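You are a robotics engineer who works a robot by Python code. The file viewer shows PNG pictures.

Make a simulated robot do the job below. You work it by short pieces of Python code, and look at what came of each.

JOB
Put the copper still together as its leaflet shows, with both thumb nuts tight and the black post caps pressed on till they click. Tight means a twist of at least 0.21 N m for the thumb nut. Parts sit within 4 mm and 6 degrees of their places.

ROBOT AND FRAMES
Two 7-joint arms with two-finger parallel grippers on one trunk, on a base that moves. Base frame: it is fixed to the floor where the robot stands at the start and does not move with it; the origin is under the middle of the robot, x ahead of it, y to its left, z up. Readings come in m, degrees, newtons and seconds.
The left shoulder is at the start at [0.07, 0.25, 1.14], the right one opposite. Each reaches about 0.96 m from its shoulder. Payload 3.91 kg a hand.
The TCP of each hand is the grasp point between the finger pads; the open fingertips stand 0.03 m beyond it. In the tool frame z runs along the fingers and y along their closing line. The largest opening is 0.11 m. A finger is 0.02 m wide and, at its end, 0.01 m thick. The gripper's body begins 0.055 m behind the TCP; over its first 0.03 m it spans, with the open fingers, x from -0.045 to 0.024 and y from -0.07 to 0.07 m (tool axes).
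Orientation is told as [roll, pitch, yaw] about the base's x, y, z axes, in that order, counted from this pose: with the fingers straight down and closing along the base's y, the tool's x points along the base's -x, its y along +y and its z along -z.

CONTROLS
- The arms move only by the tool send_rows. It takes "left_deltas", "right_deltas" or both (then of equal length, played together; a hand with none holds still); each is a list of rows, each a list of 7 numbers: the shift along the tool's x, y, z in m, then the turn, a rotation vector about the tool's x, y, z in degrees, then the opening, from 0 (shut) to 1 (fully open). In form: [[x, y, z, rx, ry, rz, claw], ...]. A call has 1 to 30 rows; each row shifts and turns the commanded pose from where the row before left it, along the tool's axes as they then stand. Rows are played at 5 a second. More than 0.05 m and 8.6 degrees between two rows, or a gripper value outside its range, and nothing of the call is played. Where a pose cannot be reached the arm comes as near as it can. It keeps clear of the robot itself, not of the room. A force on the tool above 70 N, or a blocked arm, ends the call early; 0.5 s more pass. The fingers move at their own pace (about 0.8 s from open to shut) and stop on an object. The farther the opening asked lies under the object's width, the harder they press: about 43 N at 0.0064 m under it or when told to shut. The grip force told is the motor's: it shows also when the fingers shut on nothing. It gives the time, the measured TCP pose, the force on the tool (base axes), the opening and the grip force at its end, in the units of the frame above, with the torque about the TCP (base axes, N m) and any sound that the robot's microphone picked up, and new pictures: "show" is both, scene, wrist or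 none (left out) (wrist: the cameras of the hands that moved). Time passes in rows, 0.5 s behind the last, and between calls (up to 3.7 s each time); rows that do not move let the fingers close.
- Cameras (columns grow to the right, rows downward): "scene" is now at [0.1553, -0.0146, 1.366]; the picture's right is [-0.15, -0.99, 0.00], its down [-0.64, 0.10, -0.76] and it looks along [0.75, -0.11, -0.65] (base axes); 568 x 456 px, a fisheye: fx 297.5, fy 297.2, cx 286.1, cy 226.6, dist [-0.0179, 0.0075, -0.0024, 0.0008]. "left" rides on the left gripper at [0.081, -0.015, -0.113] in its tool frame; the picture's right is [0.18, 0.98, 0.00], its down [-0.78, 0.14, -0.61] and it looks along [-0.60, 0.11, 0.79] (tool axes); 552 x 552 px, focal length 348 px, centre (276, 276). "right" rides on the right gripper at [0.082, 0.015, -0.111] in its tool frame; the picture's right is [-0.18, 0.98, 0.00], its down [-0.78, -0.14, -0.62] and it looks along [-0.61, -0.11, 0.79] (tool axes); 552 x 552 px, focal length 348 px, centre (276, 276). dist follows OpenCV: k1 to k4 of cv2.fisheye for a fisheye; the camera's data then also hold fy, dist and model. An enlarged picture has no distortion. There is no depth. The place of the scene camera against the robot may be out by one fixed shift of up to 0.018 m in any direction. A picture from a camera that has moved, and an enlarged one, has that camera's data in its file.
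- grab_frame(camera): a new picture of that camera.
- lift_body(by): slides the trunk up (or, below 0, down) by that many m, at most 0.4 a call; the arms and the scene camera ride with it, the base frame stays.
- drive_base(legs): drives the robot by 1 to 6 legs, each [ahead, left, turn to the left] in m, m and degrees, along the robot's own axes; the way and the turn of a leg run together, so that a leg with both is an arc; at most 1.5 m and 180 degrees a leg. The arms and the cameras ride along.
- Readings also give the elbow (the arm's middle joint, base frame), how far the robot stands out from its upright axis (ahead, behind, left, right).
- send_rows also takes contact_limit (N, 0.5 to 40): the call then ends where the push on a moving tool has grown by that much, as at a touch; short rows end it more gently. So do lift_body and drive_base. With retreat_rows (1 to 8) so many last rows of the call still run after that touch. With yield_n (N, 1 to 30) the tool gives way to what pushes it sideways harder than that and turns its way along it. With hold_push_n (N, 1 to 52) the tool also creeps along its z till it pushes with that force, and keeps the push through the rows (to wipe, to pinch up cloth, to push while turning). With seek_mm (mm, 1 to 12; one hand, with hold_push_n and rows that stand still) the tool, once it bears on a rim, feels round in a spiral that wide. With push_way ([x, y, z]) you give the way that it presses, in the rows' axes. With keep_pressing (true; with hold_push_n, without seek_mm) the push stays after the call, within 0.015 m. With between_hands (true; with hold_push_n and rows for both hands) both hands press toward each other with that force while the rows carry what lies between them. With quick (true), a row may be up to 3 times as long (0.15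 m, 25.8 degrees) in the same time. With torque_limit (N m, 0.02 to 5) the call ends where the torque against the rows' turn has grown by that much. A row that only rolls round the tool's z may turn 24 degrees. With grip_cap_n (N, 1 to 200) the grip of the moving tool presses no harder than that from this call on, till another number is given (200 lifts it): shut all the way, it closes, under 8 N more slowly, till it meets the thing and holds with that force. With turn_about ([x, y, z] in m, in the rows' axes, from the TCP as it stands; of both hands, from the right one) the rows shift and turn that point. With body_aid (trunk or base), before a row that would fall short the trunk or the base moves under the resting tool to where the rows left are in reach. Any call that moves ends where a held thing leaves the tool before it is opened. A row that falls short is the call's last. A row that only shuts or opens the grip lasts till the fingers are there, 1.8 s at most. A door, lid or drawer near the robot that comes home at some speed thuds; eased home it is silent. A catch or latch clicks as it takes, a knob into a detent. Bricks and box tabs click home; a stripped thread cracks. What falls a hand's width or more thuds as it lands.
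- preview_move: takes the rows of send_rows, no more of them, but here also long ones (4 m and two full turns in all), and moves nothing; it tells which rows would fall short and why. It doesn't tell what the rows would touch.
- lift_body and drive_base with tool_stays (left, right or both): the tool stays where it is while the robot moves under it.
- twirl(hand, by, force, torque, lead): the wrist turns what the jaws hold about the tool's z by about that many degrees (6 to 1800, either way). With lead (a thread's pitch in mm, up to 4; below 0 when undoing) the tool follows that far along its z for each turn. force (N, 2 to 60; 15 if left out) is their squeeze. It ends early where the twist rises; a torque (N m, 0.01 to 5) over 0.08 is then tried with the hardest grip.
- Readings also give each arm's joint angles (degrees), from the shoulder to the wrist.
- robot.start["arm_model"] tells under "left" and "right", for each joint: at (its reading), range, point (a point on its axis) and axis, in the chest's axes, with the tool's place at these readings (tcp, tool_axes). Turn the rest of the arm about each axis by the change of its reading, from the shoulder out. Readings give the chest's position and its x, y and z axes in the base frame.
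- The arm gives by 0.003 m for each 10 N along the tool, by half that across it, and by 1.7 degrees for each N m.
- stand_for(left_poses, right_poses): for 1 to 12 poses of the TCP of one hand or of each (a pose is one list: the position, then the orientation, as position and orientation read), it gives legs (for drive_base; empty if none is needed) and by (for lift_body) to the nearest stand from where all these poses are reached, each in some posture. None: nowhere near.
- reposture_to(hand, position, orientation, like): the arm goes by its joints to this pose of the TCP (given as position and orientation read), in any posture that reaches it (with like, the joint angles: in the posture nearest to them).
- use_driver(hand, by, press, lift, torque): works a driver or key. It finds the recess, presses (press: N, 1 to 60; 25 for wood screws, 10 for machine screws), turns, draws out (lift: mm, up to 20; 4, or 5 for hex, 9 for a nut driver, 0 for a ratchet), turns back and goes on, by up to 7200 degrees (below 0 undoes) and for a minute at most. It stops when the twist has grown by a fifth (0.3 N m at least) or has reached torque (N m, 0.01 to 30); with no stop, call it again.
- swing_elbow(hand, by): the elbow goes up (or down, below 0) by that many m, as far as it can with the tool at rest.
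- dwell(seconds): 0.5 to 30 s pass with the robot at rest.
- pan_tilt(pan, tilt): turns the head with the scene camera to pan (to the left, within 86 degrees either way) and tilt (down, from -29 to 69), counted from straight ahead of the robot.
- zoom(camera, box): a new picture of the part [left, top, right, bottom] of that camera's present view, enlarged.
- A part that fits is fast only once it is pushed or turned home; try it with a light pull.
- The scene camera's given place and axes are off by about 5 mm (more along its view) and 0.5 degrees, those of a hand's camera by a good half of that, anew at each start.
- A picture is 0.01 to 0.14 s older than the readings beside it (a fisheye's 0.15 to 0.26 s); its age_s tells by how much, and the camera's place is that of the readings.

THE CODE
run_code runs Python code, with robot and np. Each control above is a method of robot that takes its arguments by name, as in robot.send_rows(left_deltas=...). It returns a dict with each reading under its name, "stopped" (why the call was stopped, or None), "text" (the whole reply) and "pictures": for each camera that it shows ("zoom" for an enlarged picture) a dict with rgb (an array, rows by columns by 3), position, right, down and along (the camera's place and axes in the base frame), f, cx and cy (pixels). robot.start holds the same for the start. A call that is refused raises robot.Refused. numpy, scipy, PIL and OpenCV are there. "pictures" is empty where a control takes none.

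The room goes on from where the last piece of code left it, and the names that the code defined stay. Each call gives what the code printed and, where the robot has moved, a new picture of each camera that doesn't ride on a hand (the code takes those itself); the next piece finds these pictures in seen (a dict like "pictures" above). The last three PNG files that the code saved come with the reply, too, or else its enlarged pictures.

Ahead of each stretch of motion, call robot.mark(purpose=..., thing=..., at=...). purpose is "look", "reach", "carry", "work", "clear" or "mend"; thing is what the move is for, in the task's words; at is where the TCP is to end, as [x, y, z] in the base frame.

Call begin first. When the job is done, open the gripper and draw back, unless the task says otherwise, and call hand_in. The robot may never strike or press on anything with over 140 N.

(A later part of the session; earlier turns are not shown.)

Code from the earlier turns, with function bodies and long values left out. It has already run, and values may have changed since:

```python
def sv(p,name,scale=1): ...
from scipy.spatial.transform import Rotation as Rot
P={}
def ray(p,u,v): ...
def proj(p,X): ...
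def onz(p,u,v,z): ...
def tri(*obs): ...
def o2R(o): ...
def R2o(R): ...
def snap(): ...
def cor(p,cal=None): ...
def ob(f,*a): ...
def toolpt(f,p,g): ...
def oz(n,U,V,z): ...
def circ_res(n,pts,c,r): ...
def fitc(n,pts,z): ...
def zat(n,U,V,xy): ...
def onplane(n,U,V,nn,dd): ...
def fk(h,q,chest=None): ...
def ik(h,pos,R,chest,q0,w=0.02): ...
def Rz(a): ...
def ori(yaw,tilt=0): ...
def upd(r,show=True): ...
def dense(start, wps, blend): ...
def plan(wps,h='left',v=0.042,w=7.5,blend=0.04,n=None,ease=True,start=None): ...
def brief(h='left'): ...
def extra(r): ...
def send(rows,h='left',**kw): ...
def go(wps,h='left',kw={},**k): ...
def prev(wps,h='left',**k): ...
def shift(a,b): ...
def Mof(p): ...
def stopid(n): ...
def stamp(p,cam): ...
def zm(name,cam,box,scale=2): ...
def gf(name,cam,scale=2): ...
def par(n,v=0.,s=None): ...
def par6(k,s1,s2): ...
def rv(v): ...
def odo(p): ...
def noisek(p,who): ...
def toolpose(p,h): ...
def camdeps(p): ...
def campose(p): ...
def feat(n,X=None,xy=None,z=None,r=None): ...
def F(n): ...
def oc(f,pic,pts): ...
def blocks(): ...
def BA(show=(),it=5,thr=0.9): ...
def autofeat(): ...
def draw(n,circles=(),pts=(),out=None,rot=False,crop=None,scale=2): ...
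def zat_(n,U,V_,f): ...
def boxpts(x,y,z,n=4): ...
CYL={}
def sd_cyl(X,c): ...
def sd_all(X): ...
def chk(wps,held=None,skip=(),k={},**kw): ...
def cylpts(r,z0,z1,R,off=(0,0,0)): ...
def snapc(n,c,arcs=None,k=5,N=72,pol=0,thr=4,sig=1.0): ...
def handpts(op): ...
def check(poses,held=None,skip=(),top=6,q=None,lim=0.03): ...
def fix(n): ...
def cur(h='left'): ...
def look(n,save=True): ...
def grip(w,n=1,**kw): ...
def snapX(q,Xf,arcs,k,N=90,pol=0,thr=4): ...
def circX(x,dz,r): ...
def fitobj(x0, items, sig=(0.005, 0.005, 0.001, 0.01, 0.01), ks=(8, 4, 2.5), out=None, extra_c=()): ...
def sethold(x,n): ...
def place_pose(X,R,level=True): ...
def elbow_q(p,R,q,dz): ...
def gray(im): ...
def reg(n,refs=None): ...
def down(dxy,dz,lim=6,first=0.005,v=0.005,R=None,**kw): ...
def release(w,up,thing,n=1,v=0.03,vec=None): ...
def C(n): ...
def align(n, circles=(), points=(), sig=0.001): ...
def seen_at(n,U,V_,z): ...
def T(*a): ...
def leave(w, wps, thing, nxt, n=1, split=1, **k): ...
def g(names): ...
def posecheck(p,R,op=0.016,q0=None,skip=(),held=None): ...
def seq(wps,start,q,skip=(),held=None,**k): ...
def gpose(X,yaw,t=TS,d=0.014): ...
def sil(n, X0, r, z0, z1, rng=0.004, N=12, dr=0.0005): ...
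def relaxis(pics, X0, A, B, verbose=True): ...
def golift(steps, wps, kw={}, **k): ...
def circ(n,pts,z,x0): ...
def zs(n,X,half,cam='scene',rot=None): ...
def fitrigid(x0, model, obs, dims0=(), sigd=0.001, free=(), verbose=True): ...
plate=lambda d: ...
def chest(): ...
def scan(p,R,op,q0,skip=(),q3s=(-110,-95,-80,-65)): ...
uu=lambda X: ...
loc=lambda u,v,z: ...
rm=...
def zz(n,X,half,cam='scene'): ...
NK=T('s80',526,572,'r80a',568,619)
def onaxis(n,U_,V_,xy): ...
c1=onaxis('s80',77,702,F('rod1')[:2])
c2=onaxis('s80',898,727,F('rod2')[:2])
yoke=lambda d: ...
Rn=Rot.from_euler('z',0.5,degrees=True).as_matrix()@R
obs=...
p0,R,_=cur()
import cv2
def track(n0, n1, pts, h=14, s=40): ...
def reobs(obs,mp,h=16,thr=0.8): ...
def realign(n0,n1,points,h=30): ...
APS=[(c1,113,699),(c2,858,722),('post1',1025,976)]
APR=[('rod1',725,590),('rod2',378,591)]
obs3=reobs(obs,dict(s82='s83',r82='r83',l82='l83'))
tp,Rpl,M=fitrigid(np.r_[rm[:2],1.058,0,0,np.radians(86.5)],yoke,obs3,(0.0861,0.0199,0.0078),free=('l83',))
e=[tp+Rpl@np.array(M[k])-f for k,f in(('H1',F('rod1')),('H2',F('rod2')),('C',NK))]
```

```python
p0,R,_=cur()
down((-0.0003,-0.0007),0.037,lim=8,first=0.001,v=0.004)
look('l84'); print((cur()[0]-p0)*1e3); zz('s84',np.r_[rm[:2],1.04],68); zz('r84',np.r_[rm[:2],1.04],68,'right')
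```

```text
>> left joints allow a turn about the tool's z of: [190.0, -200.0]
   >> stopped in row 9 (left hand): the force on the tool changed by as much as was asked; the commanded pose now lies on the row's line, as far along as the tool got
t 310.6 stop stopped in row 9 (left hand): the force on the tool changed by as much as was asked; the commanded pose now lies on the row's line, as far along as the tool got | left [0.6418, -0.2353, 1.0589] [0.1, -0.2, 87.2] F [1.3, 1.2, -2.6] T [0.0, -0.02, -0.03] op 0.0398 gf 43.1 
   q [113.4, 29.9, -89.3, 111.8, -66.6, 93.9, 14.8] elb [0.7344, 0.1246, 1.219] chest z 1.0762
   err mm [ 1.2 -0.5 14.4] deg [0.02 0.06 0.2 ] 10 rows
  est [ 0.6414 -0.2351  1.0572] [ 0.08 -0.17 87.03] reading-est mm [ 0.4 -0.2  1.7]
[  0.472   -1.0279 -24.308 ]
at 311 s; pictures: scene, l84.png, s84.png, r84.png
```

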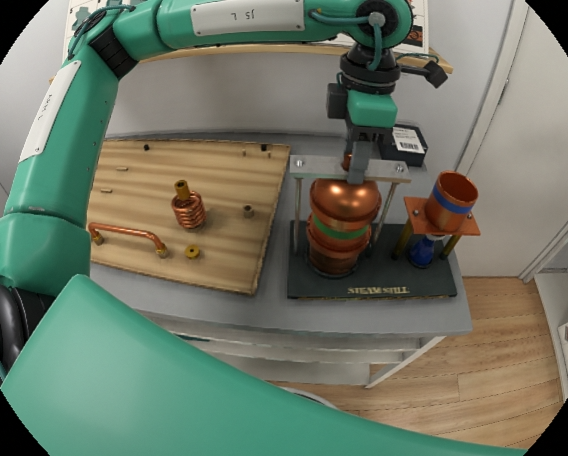

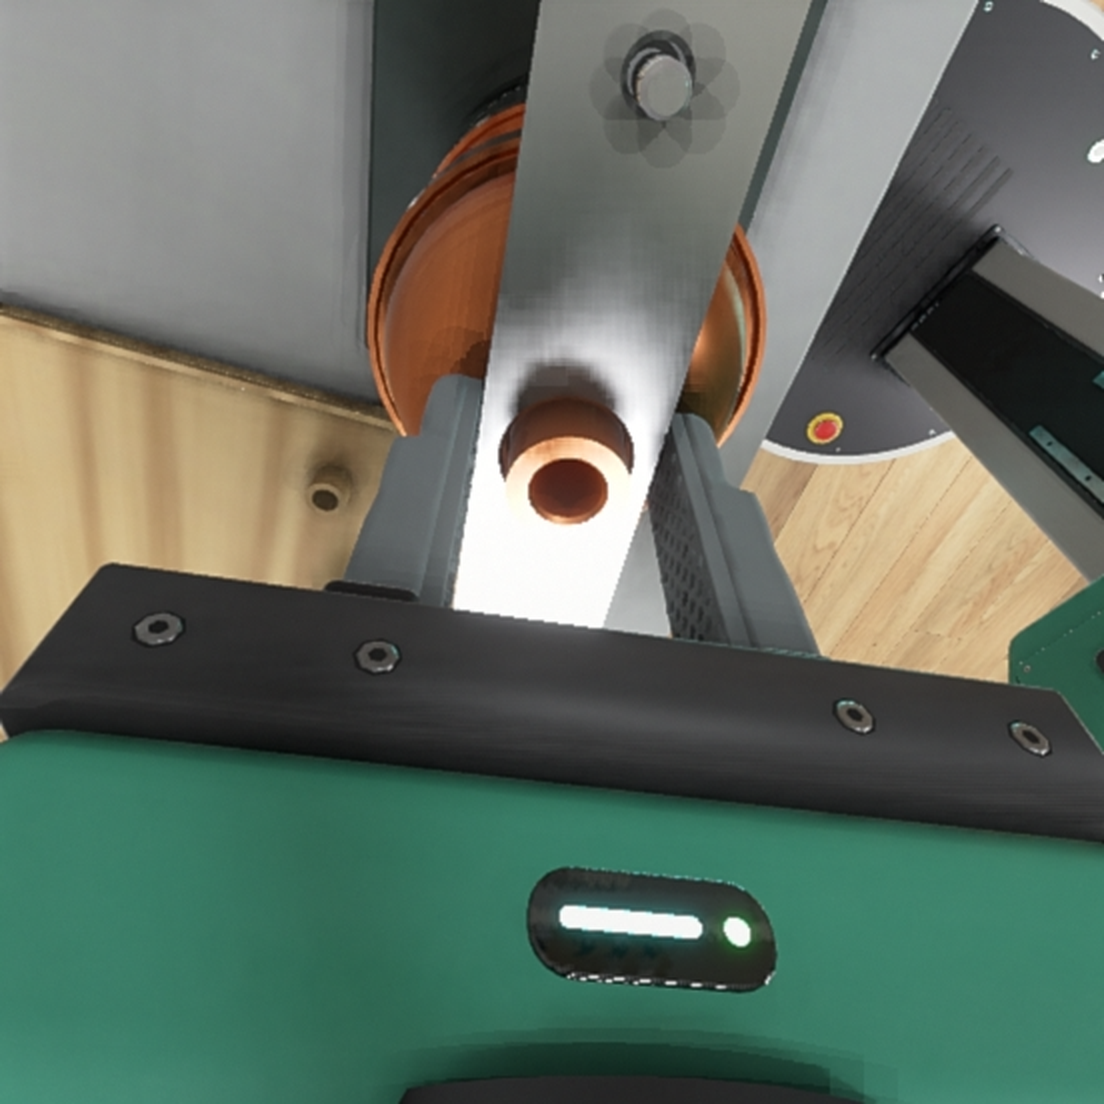

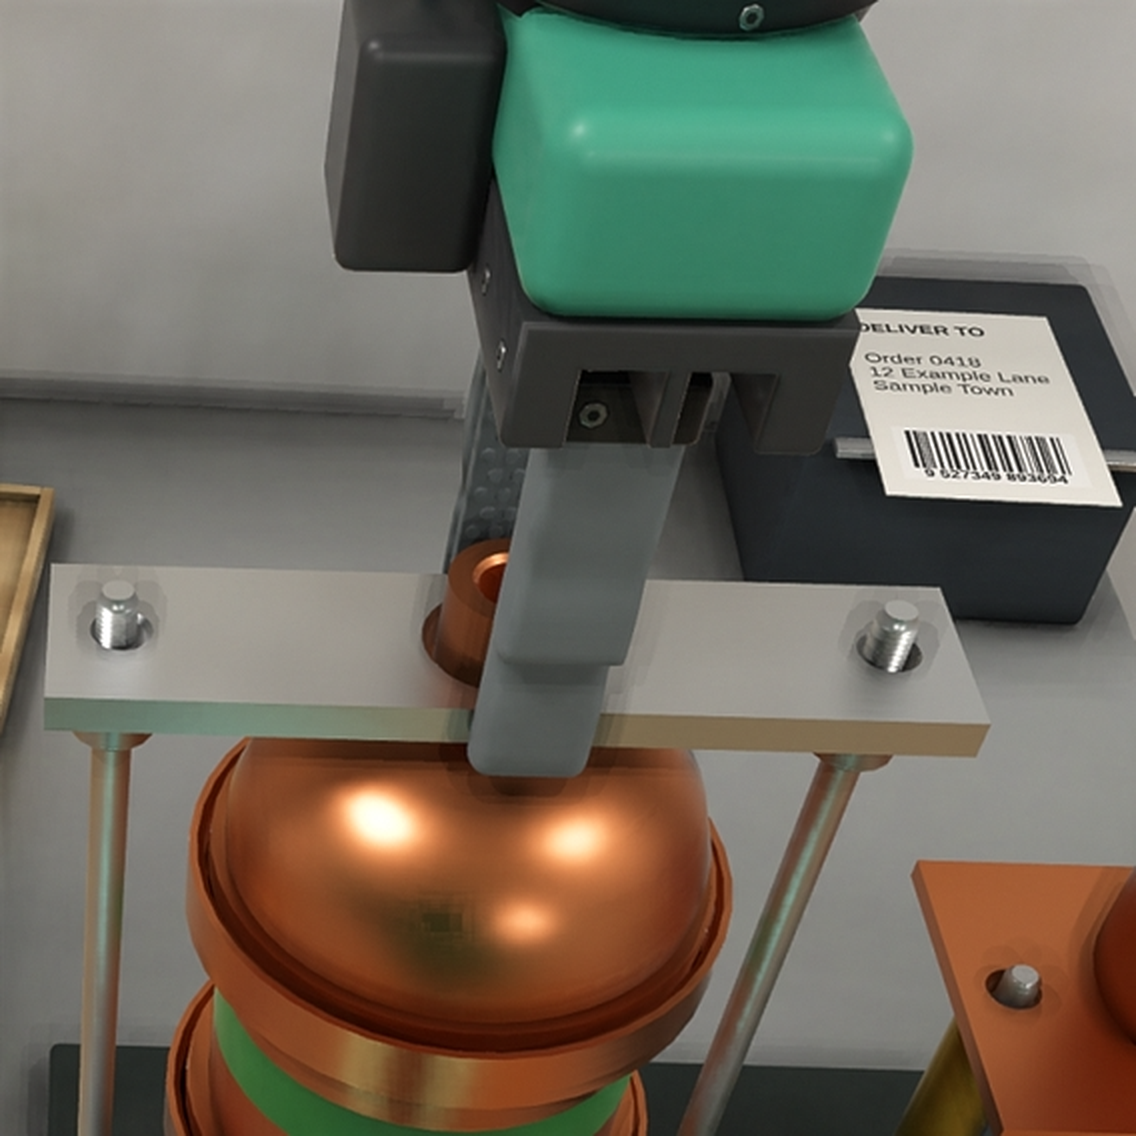

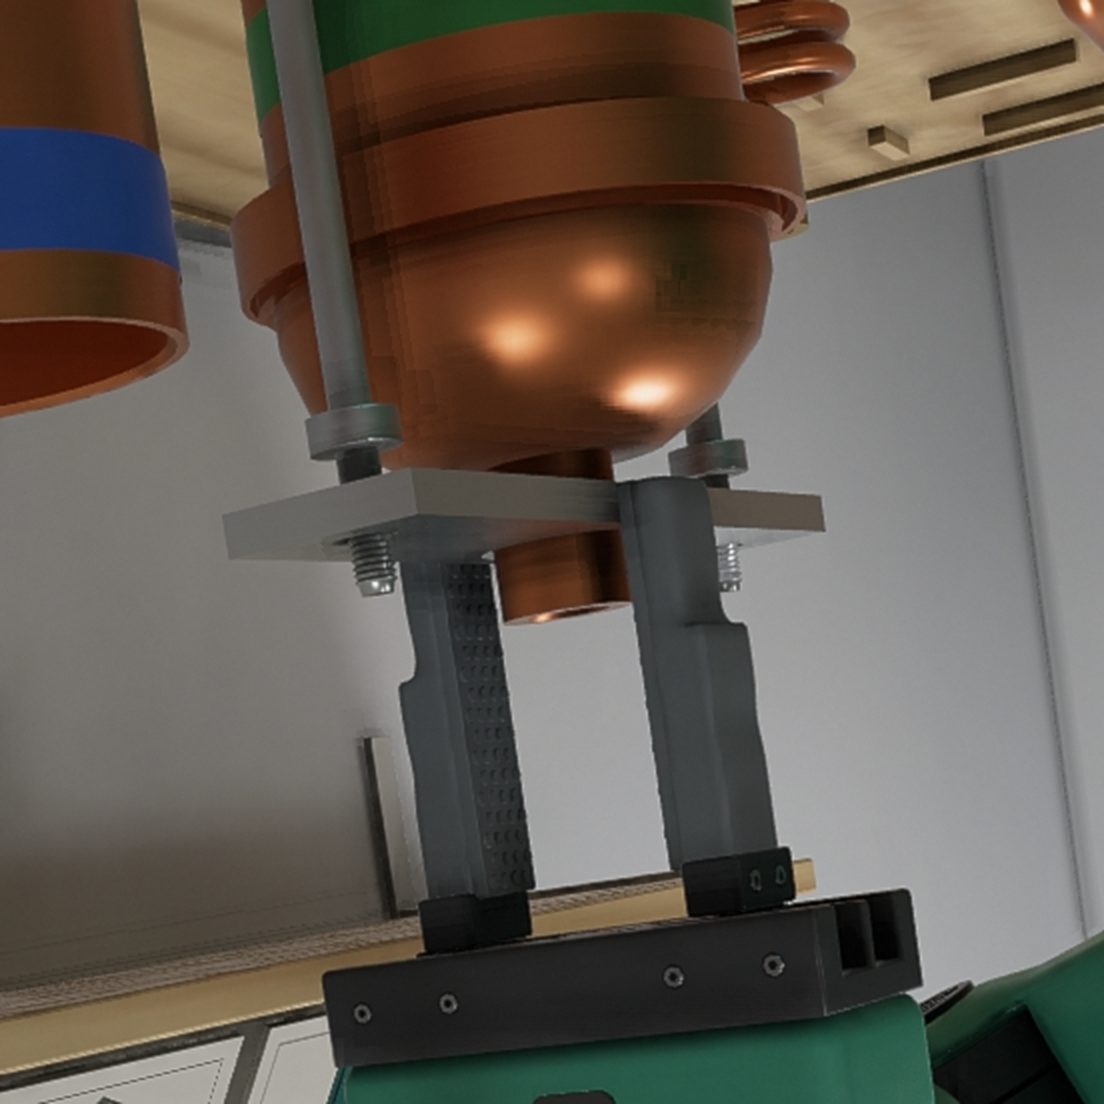

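```python
align('s84',points=[('rod1',118,591),('rod2',901,611),('post1',1024,975)],sig=0.003); align('r84',points=[('rod1',725,590),('rod2',378,591)],sig=0.003)
obs=[('s84','BL',52,564),('s84','FL',45,698),('s84','FR',990,725),('s84','BR',940,588),('s84','FRb',976,757),('s84','FLb',44,729),
     ('r84','FR',417,515),('r84','FRb',411,468),('r84','BR',228,559),('r84','BRb',222,516),('r84','FL',826,530),('r84','FLb',822,495),
     ('l84','H2',659,76),('l84','C',567,455)]
tp,Rpl,M=fitrigid(np.r_[rm[:2],1.035,0,0,np.radians(86.5)],yoke,obs,(0.0861,0.0199,0.0078),free=('l84',))
e=[tp+Rpl@np.array(M[k])-f for k,f in(('H1',F('rod1')),('H2',F('rod2')),('C',NK))]; print(np.round(np.array(e)*1e3,2))
zm('l84a','left',[300,8,360,68]); zz('s84a',F('rod1'),12)
```

```text
align s84 [ 0.2 -0.6 -0.8] rms 0.06
  align r84 [-0.8 -0.1 -0.6] rms 0.15
  pose [ 0.6415 -0.2326  1.0359] tilt [ 0.08 -0.2 ] yaw 86.6 dims [0.0862 0.0201 0.0076] cam [0.3 0.7 2.9]
  res mm [('s84', 'BL', -0.1, -0.0), ('s84', 'FL', -0.0, 0.0), ('s84', 'FR', 0.2, -0.1), ('s84', 'BR', -0.1, -0.2), ('s84', 'FRb', 0.1, -0.2), ('s84', 'FLb', 0.1, 0.2), ('r84', 'FR', 0.1, -0.4), ('r84', 'FRb', 0.0, -0.0), ('r84', 'BR', 0.1, -0.1), ('r84', 'BRb', 0.0, -0.1), ('r84', 'FL', -0.0, 0.0), ('r84', 'FLb', -0.2, 0.1), ('l84', 'H2', -0.0, -0.1), ('l84', 'C', 0.0, 0.2)]
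[[  0.22  -1.08  -9.42]
 [  0.45  -1.07  -9.74]
 [  0.1    0.32 -13.91]]
at 311 s; pictures: l84a.png, s84a.png
```

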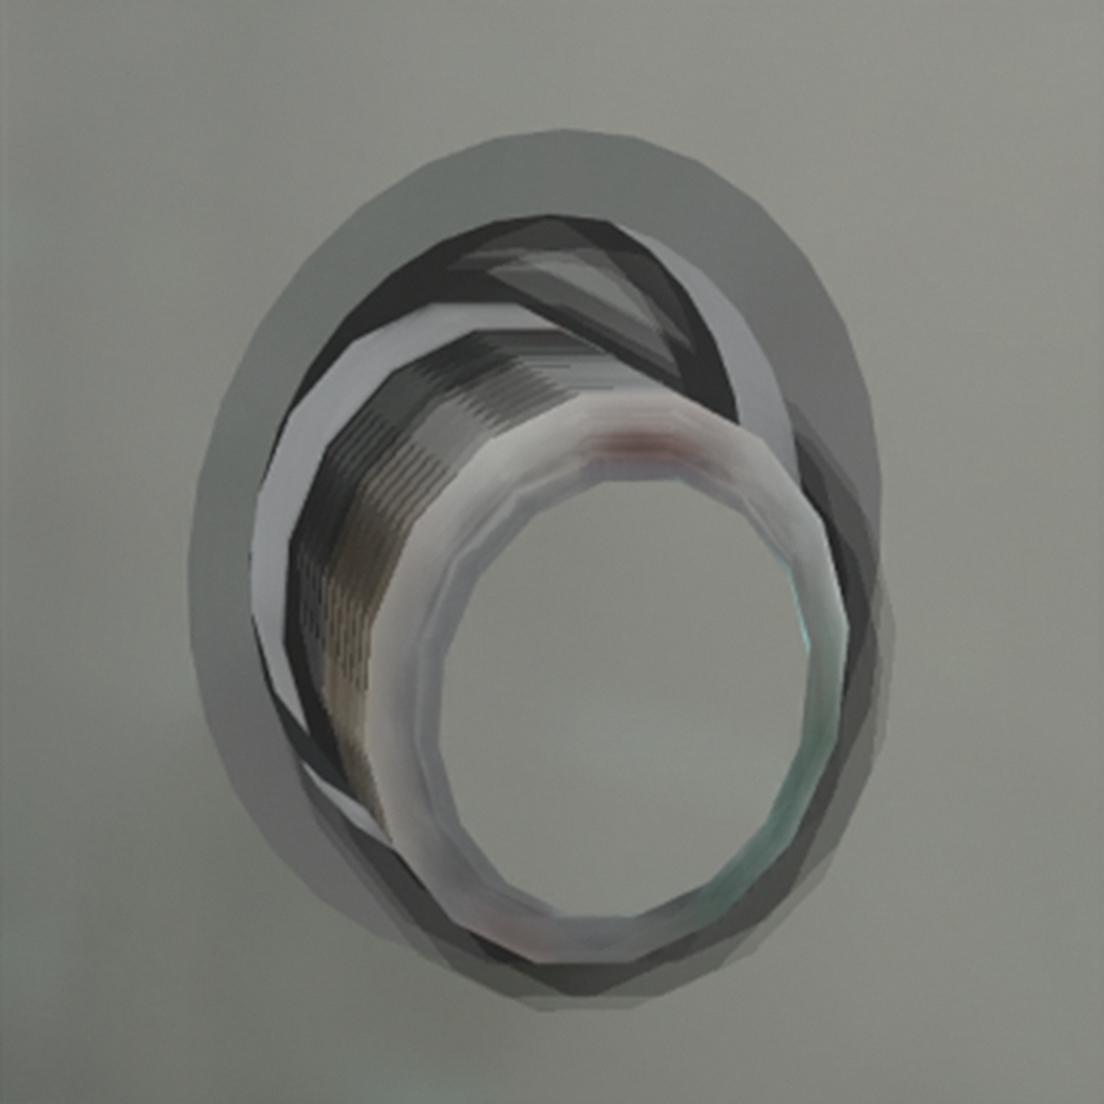

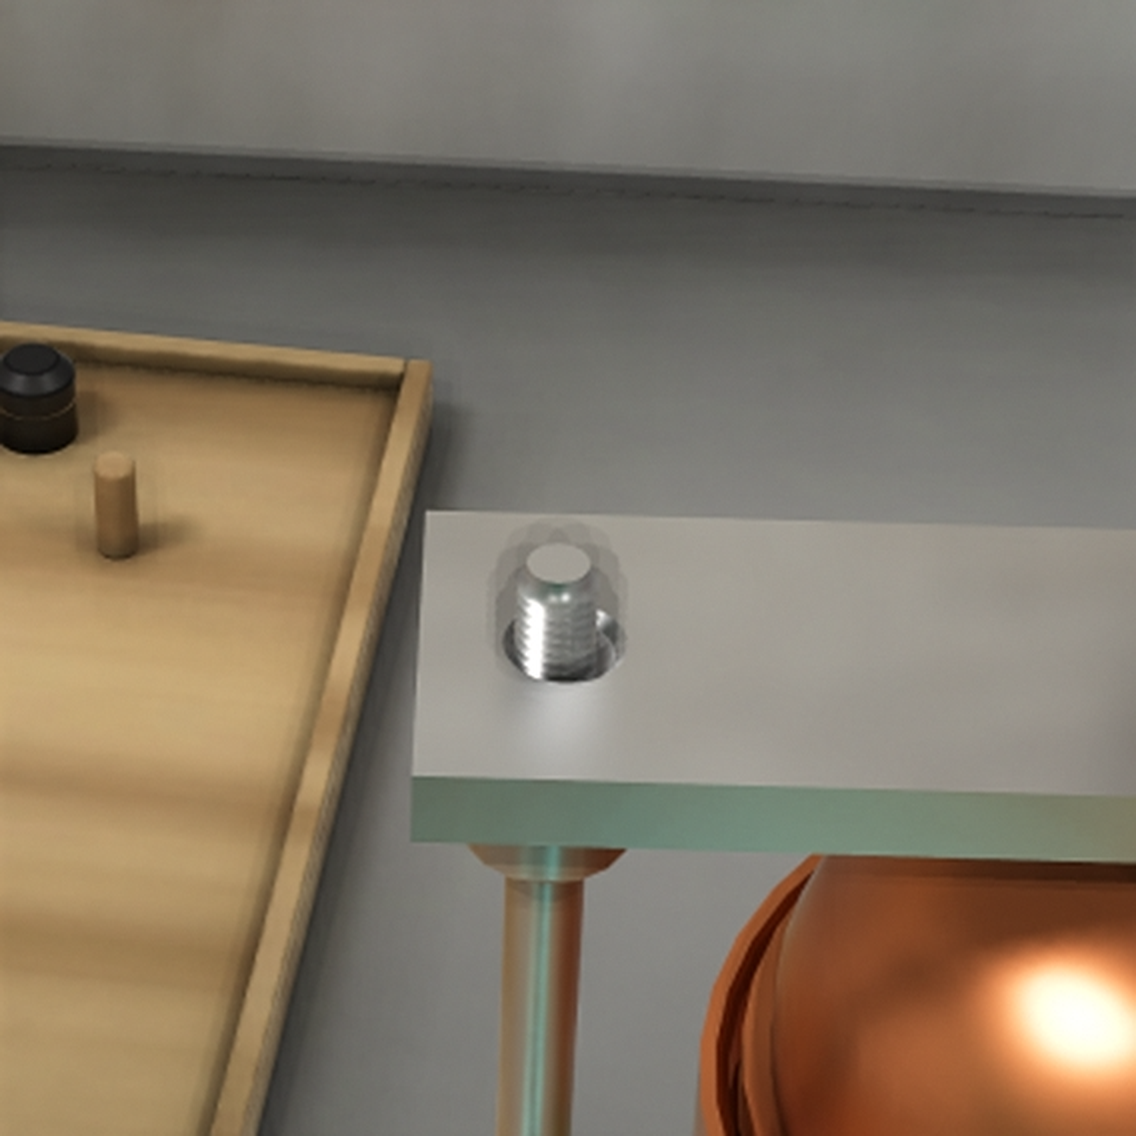

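```python
p0,R,_=cur()
down((-0.0002,0.0010),0.012,lim=8,first=0.0,v=0.003)
look('l85',False); print((cur()[0]-p0)*1e3); zz('s85',np.r_[rm[:2],1.04],68); zz('r85',np.r_[rm[:2],1.04],68,'right')
```

```text
>> left joints allow a turn about the tool's z of: [190.0, -200.0]
   >> stopped in row 3 (left hand): the force on the tool changed by as much as was asked; the commanded pose now lies on the row's line, as far along as the tool got
t 311.8 stop stopped in row 3 (left hand): the force on the tool changed by as much as was asked; the commanded pose now lies on the row's line, as far along as the tool got | left [0.6397, -0.2342, 1.0587] [0.1, -0.1, 87.2] F [1.5, -1.0, -4.3] T [-0.04, -0.04, 0.0] op 0.0398 gf 43.1 
   q [113.3, 30.1, -89.2, 112.2, -66.6, 93.8, 15.0] elb [0.7318, 0.1226, 1.2163] chest z 1.0763
   err mm [-1.5 -0.1 13.5] deg [-0.07  0.03  0.17] 5 rows
  est [ 0.6401 -0.234   1.0581] [ 0.06 -0.16 86.96] reading-est mm [-0.4 -0.2  0.6]
[-1.2765  1.0868  0.9785]
at 312 s; pictures: scene, s85.png, r85.png
```

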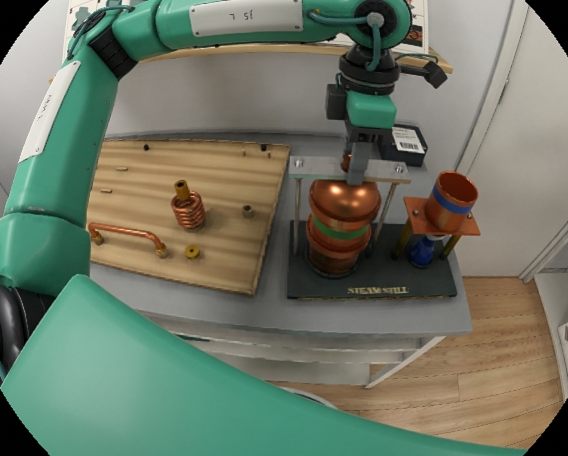

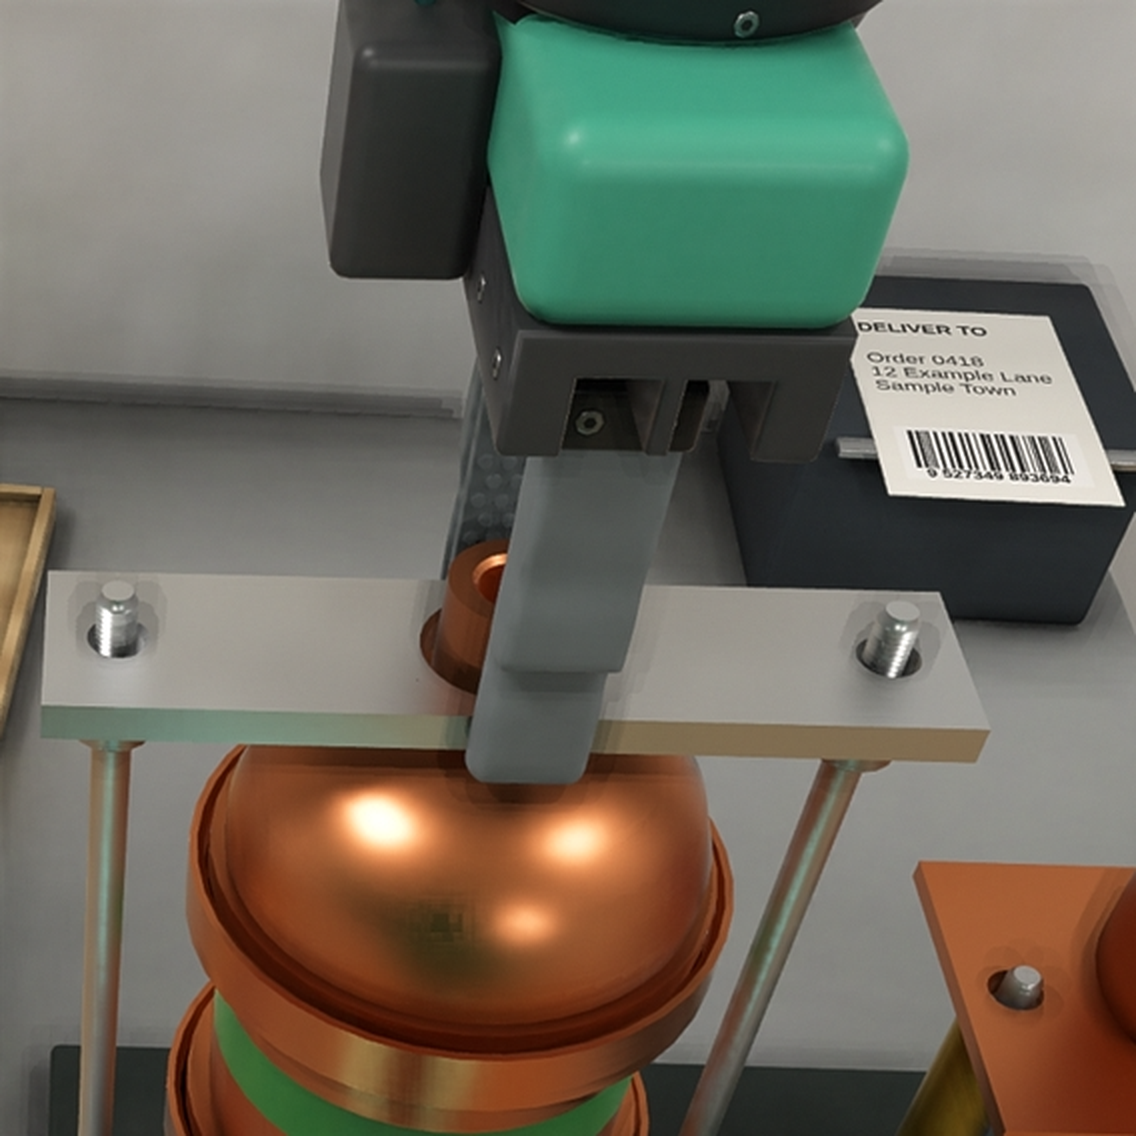

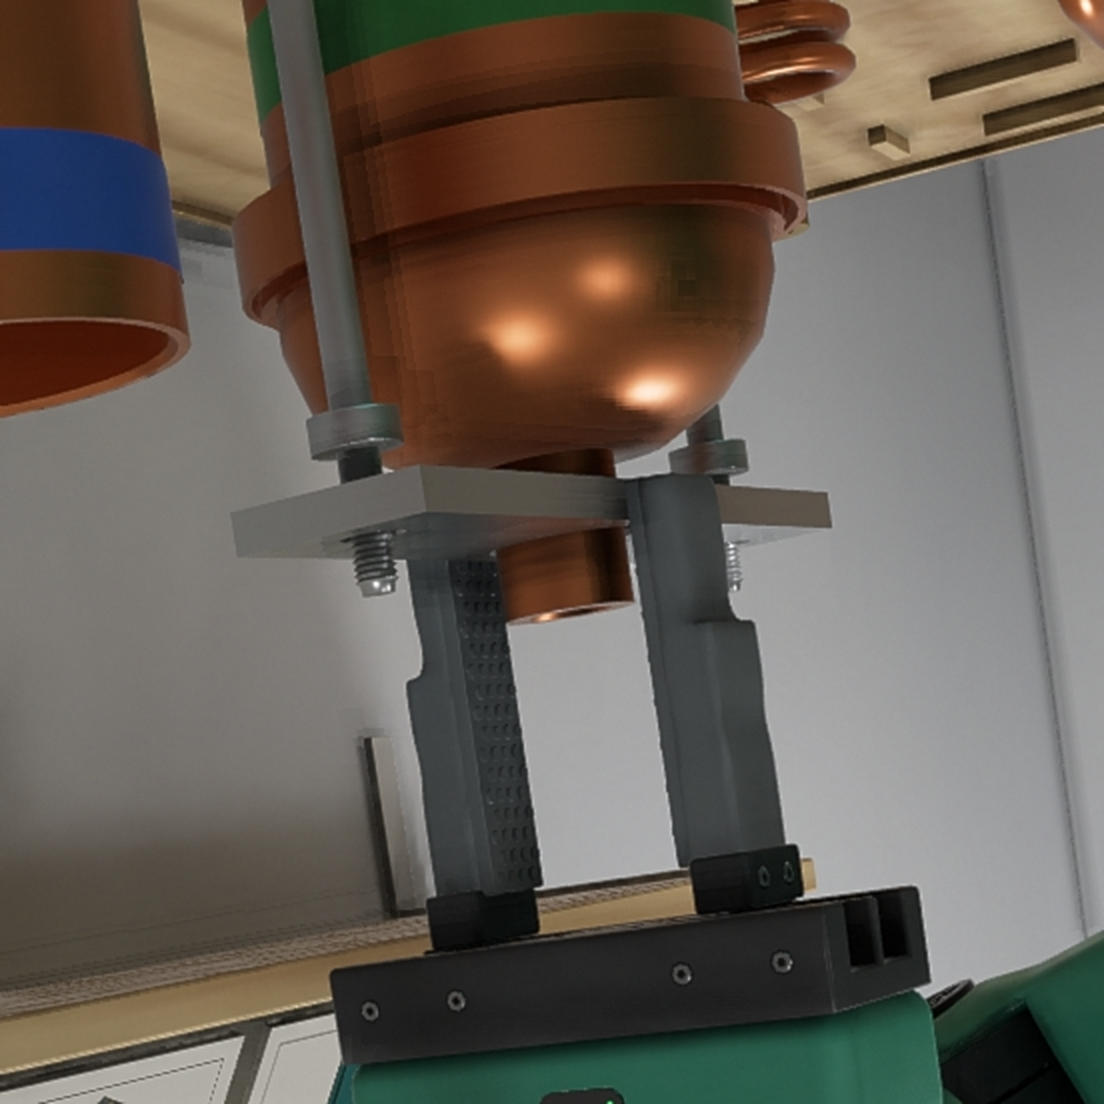

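```python
align('s85',points=[('rod1',119,592),('rod2',903,612),('post1',1025,976)],sig=0.003); align('r85',points=[('rod1',725,590),('rod2',378,591)],sig=0.003)
obs=[('s85','BL',49,570),('s85','FL',42,705),('s85','FR',989,730),('s85','BR',940,592),('s85','FRb',975,763),('s85','FLb',41,737),
     ('r85','FR',426,512),('r85','FRb',420,465),('r85','BR',237,556),('r85','BRb',231,513),('r85','FL',832,527),('r85','FLb',828,492),
     ('l85','H2',659,76),('l85','C',567,455)]
tp,Rpl,M=fitrigid(np.r_[rm[:2],1.035,0,0,np.radians(86.5)],yoke,obs,(0.0861,0.0199,0.0078),free=('l85',))
e=[tp+Rpl@np.array(M[k])-f for k,f in(('H1',F('rod1')),('H2',F('rod2')),('C',NK))]; print(np.round(np.array(e)*1e3,2))
p0,R,_=cur(); dv=-(e[0]+e[1])/2*0.8; dv[2]=0
send([[*map(float,R.T@dv),0,0,0,0]])
r=send([[0,0,0,0,0,0,0]]*3,hold_push_n=10,seek_mm=1.5)
look('l86',False); print((cur()[0]-p0)*1e3); zz('s86',np.r_[rm[:2],1.04],68); zz('r86',np.r_[rm[:2],1.04],68,'right')
```

```text
align s85 [ 0.1 -0.3 -0.6] rms 0.2
  align r85 [-0.9  0.1 -0.6] rms 0.16
  pose [ 0.6403 -0.2318  1.0357] tilt [-0.01 -0.18] yaw 86.56 dims [0.0862 0.0201 0.0078] cam [0.3 0.4 1.8]
  res mm [('s85', 'BL', -0.1, 0.1), ('s85', 'FL', -0.0, 0.0), ('s85', 'FR', 0.2, 0.0), ('s85', 'BR', -0.3, 0.1), ('s85', 'FRb', 0.1, -0.1), ('s85', 'FLb', 0.1, 0.1), ('r85', 'FR', 0.1, -0.2), ('r85', 'FRb', -0.0, 0.0), ('r85', 'BR', 0.1, 0.1), ('r85', 'BRb', -0.1, -0.0), ('r85', 'FL', -0.0, 0.1), ('r85', 'FLb', -0.2, 0.0), ('l85', 'H2', -0.0, -0.1), ('l85', 'C', 0.0, 0.2)]
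[[ -0.98  -0.28  -9.73]
 [ -0.85  -0.27  -9.81]
 [ -1.15   1.12 -14.11]]
   >> left joints allow a turn about the tool's z of: [190.0, -200.0]
t 312.1 stop None | left [0.6403, -0.2318, 1.0596] [0.1, -0.1, 87.2] F [1.1, -0.7, -3.9] T [-0.02, -0.01, 0.02] op 0.0398 gf 43.4 
   q [113.3, 30.2, -89.2, 112.1, -66.6, 93.9, 14.9] elb [0.7332, 0.1254, 1.2175] chest z 1.0764
   >> left joints allow a turn about the tool's z of: [190.0, -190.0]
   >> the left tool went since the first touch: [0.0001, -0.0001, -0.0001]
t 329.4 stop None | left [0.6409, -0.233, 1.052] [0.2, -0.2, 87.5] F [-0.8, -3.4, 3.4] T [-0.06, 0.07, -0.21] op 0.0394 gf 42.6 
   q [111.9, 30.3, -88.8, 112.6, -67.7, 93.9, 15.6] elb [0.7389, 0.1268, 1.2091] chest z 1.0765
  est [ 0.6414 -0.234   1.0503] [ 0.04 -0.25 87.34] reading-est mm [-0.5  1.   1.7]
[ 1.3035  0.0022 -7.877 ]
at 329 s; pictures: scene, s86.png, r86.png
```

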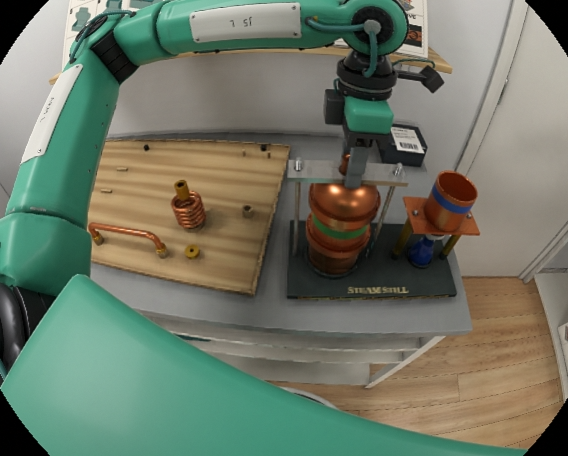

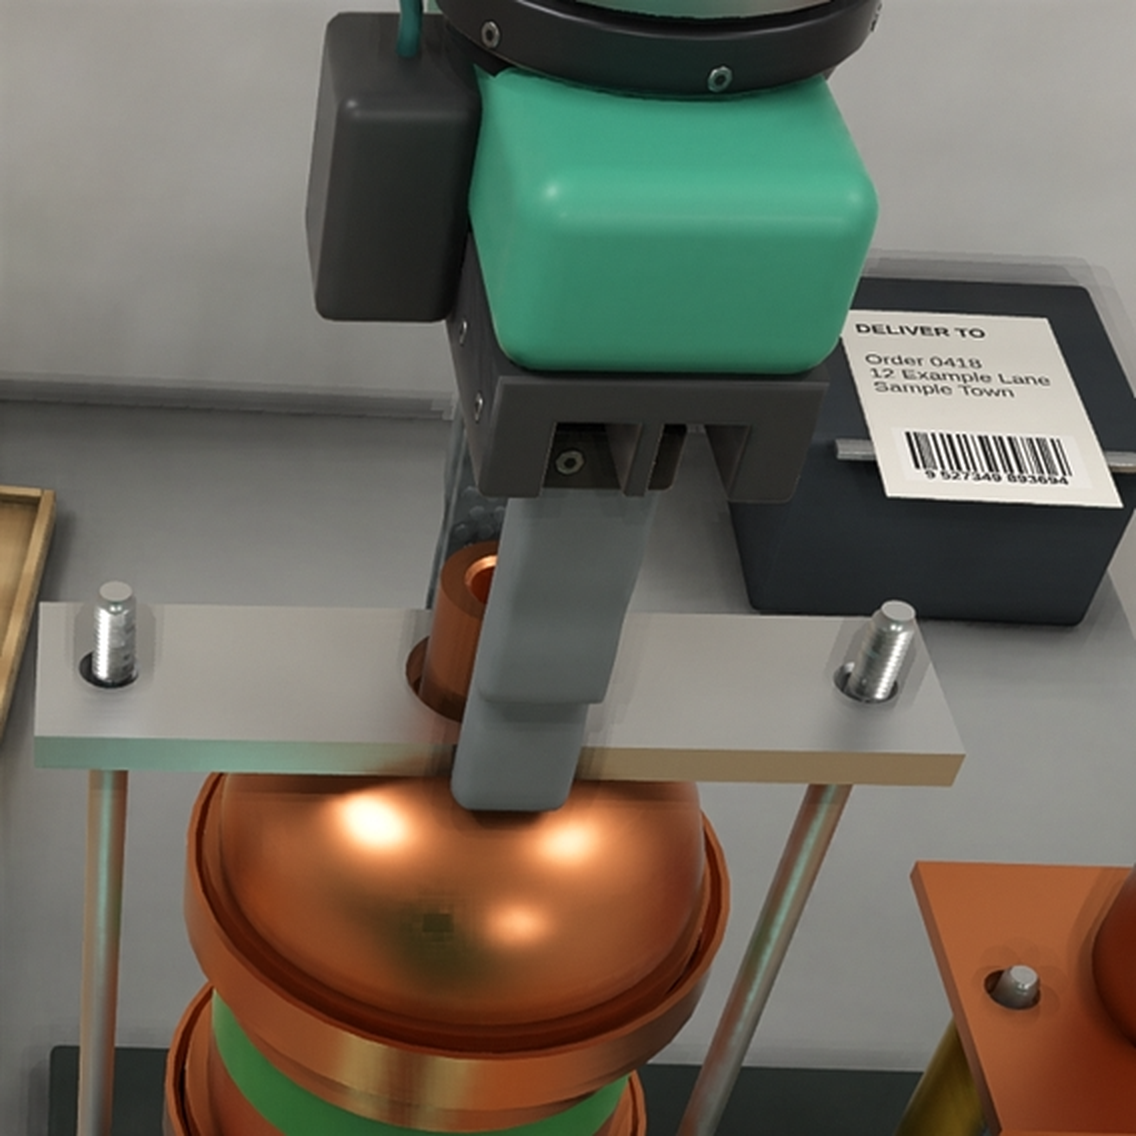

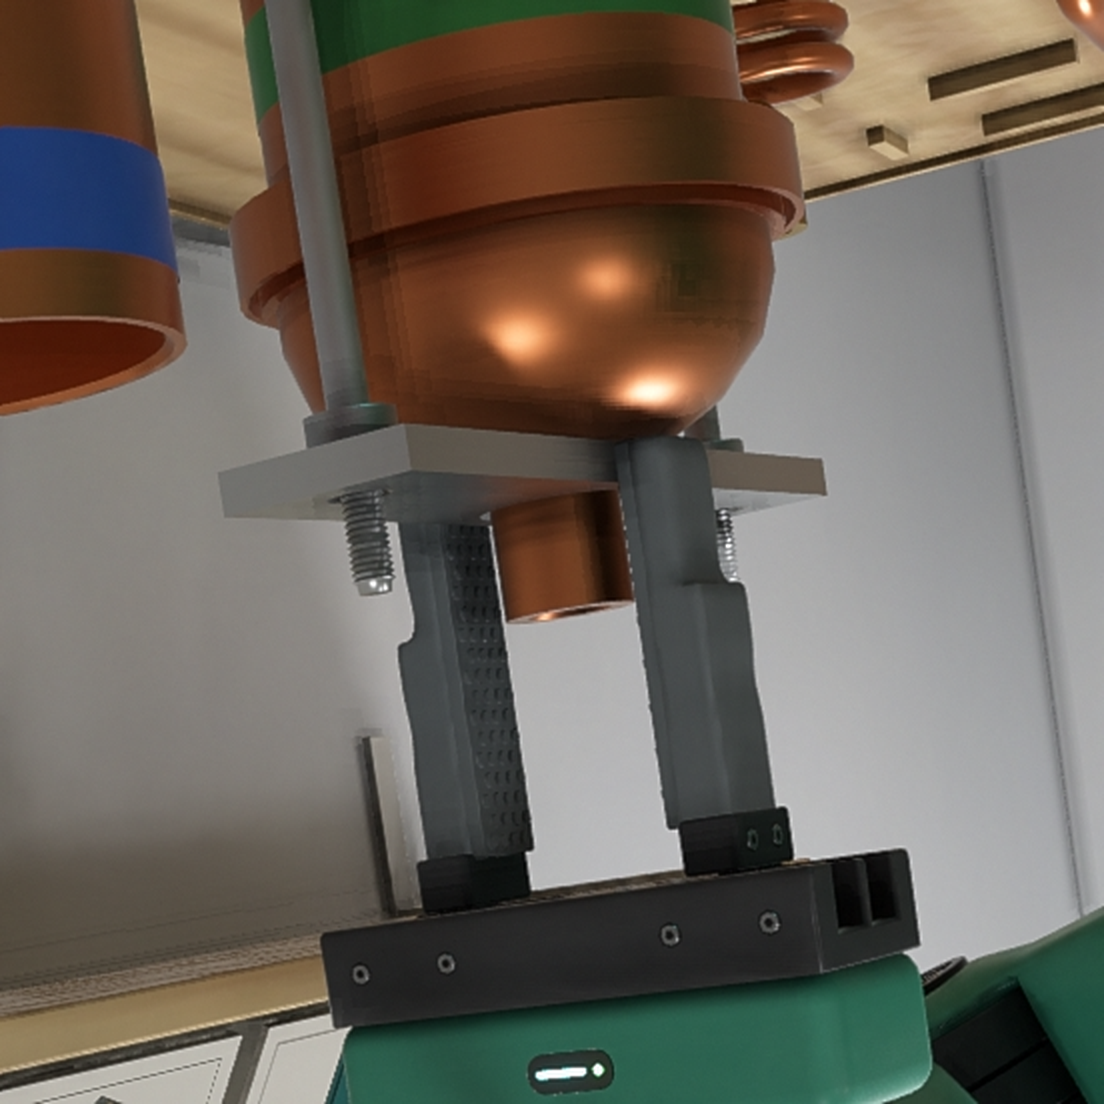

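```python
for i,a_ in enumerate(np.linspace(-0.066,0.066,7)): CYL['yoke%d'%i]=[rm[0]+a_*np.cos(np.radians(86.5)),rm[1]+a_*np.sin(np.radians(86.5)),0.024,1.019,1.027]
cL=np.mean([oz('l70',186,184,0.824),oz('l72',74,256,0.824)],0); print(cL,oz('l72',74,256,0.824))
release(0.055,0.04,'yoke bar')
p,R,_=cur(); Rq=ori(75)
robot.mark(purpose='reach',thing='black post cap',at=[cL[0],cL[1],0.8405])
wC=[(p+[0.02,0.04,0.02],R,0.05),(np.array([0.77,0.0,1.07]),Rq,0.04),(np.array([0.82,0.22,0.93]),Rq,0.035),(np.array([0.87,0.275,0.864]),Rq,0.035),(np.r_[cL[:2],0.862],Rq,0.035)]
chk(wC,skip=('board',),k=dict(blend=0.025,v=0.038))
```

```text
[1.0368 0.2848 0.824 ] [1.0354 0.2857 0.824 ]
   >> left joints allow a turn about the tool's z of: [190.0, -200.0]
t 331.4 stop None | left [0.6416, -0.234, 1.0879] [0.3, -0.3, 87.2] F [-0.2, -1.1, 0.0] T [0.0, 0.02, 0.0] op 0.0543 gf 0.1 
   q [114.3, 29.7, -86.4, 109.7, -64.5, 97.3, 14.4] elb [0.7331, 0.1231, 1.224] chest z 1.0765
  clear: [(('body', 'wall'), 13, 22), (('finger', 'domeN'), 16, 0), (('forearm', 'shelf'), 17, 22), (('wrist', 'shelf'), 20, 19), (('finger', 'rod1'), 23, 2)] ik err 0.0 q [ 92.  66. -99.  54. -85.  85. -93.] elb [0.67 0.34 1.08]
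   23 rows: every row is in reach
at 331 s; pictures: scene
```

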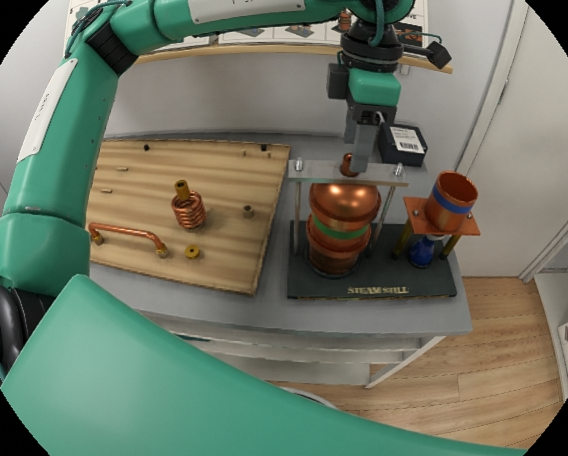

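```python
wC[-2]=(np.array([0.87,0.275,0.862]),Rq,0.035); wC[-1]=(np.r_[cL[:2],0.860],Rq,0.035)
go(wC,blend=0.025,v=0.038)
look('l87'); zm('l87a','left',[235,150,335,250]); zz('s87',cL,22)
```

```text
>> left joints allow a turn about the tool's z of: [80.0, -260.0]
t 336.9 stop None | left [1.0395, 0.2847, 0.8616] [-0.3, 0.0, 74.8] F [0.2, 0.3, -0.2] T [0.0, -0.03, 0.03] op 0.0353 gf 0.1 
   q [92.4, 66.6, -98.2, 54.9, -85.8, 85.2, -92.3] elb [0.6716, 0.345, 1.0811] chest z 1.0762
   err mm [ 2.7 -0.1  1.6] deg [-0.08 -0.29 -0.2 ] 23 rows
  est [1.0396 0.2843 0.8607] [-0.34 -0.01 74.74] reading-est mm [-0.1  0.4  0.9]
at 337 s; pictures: scene, l87.png, l87a.png, s87.png
```

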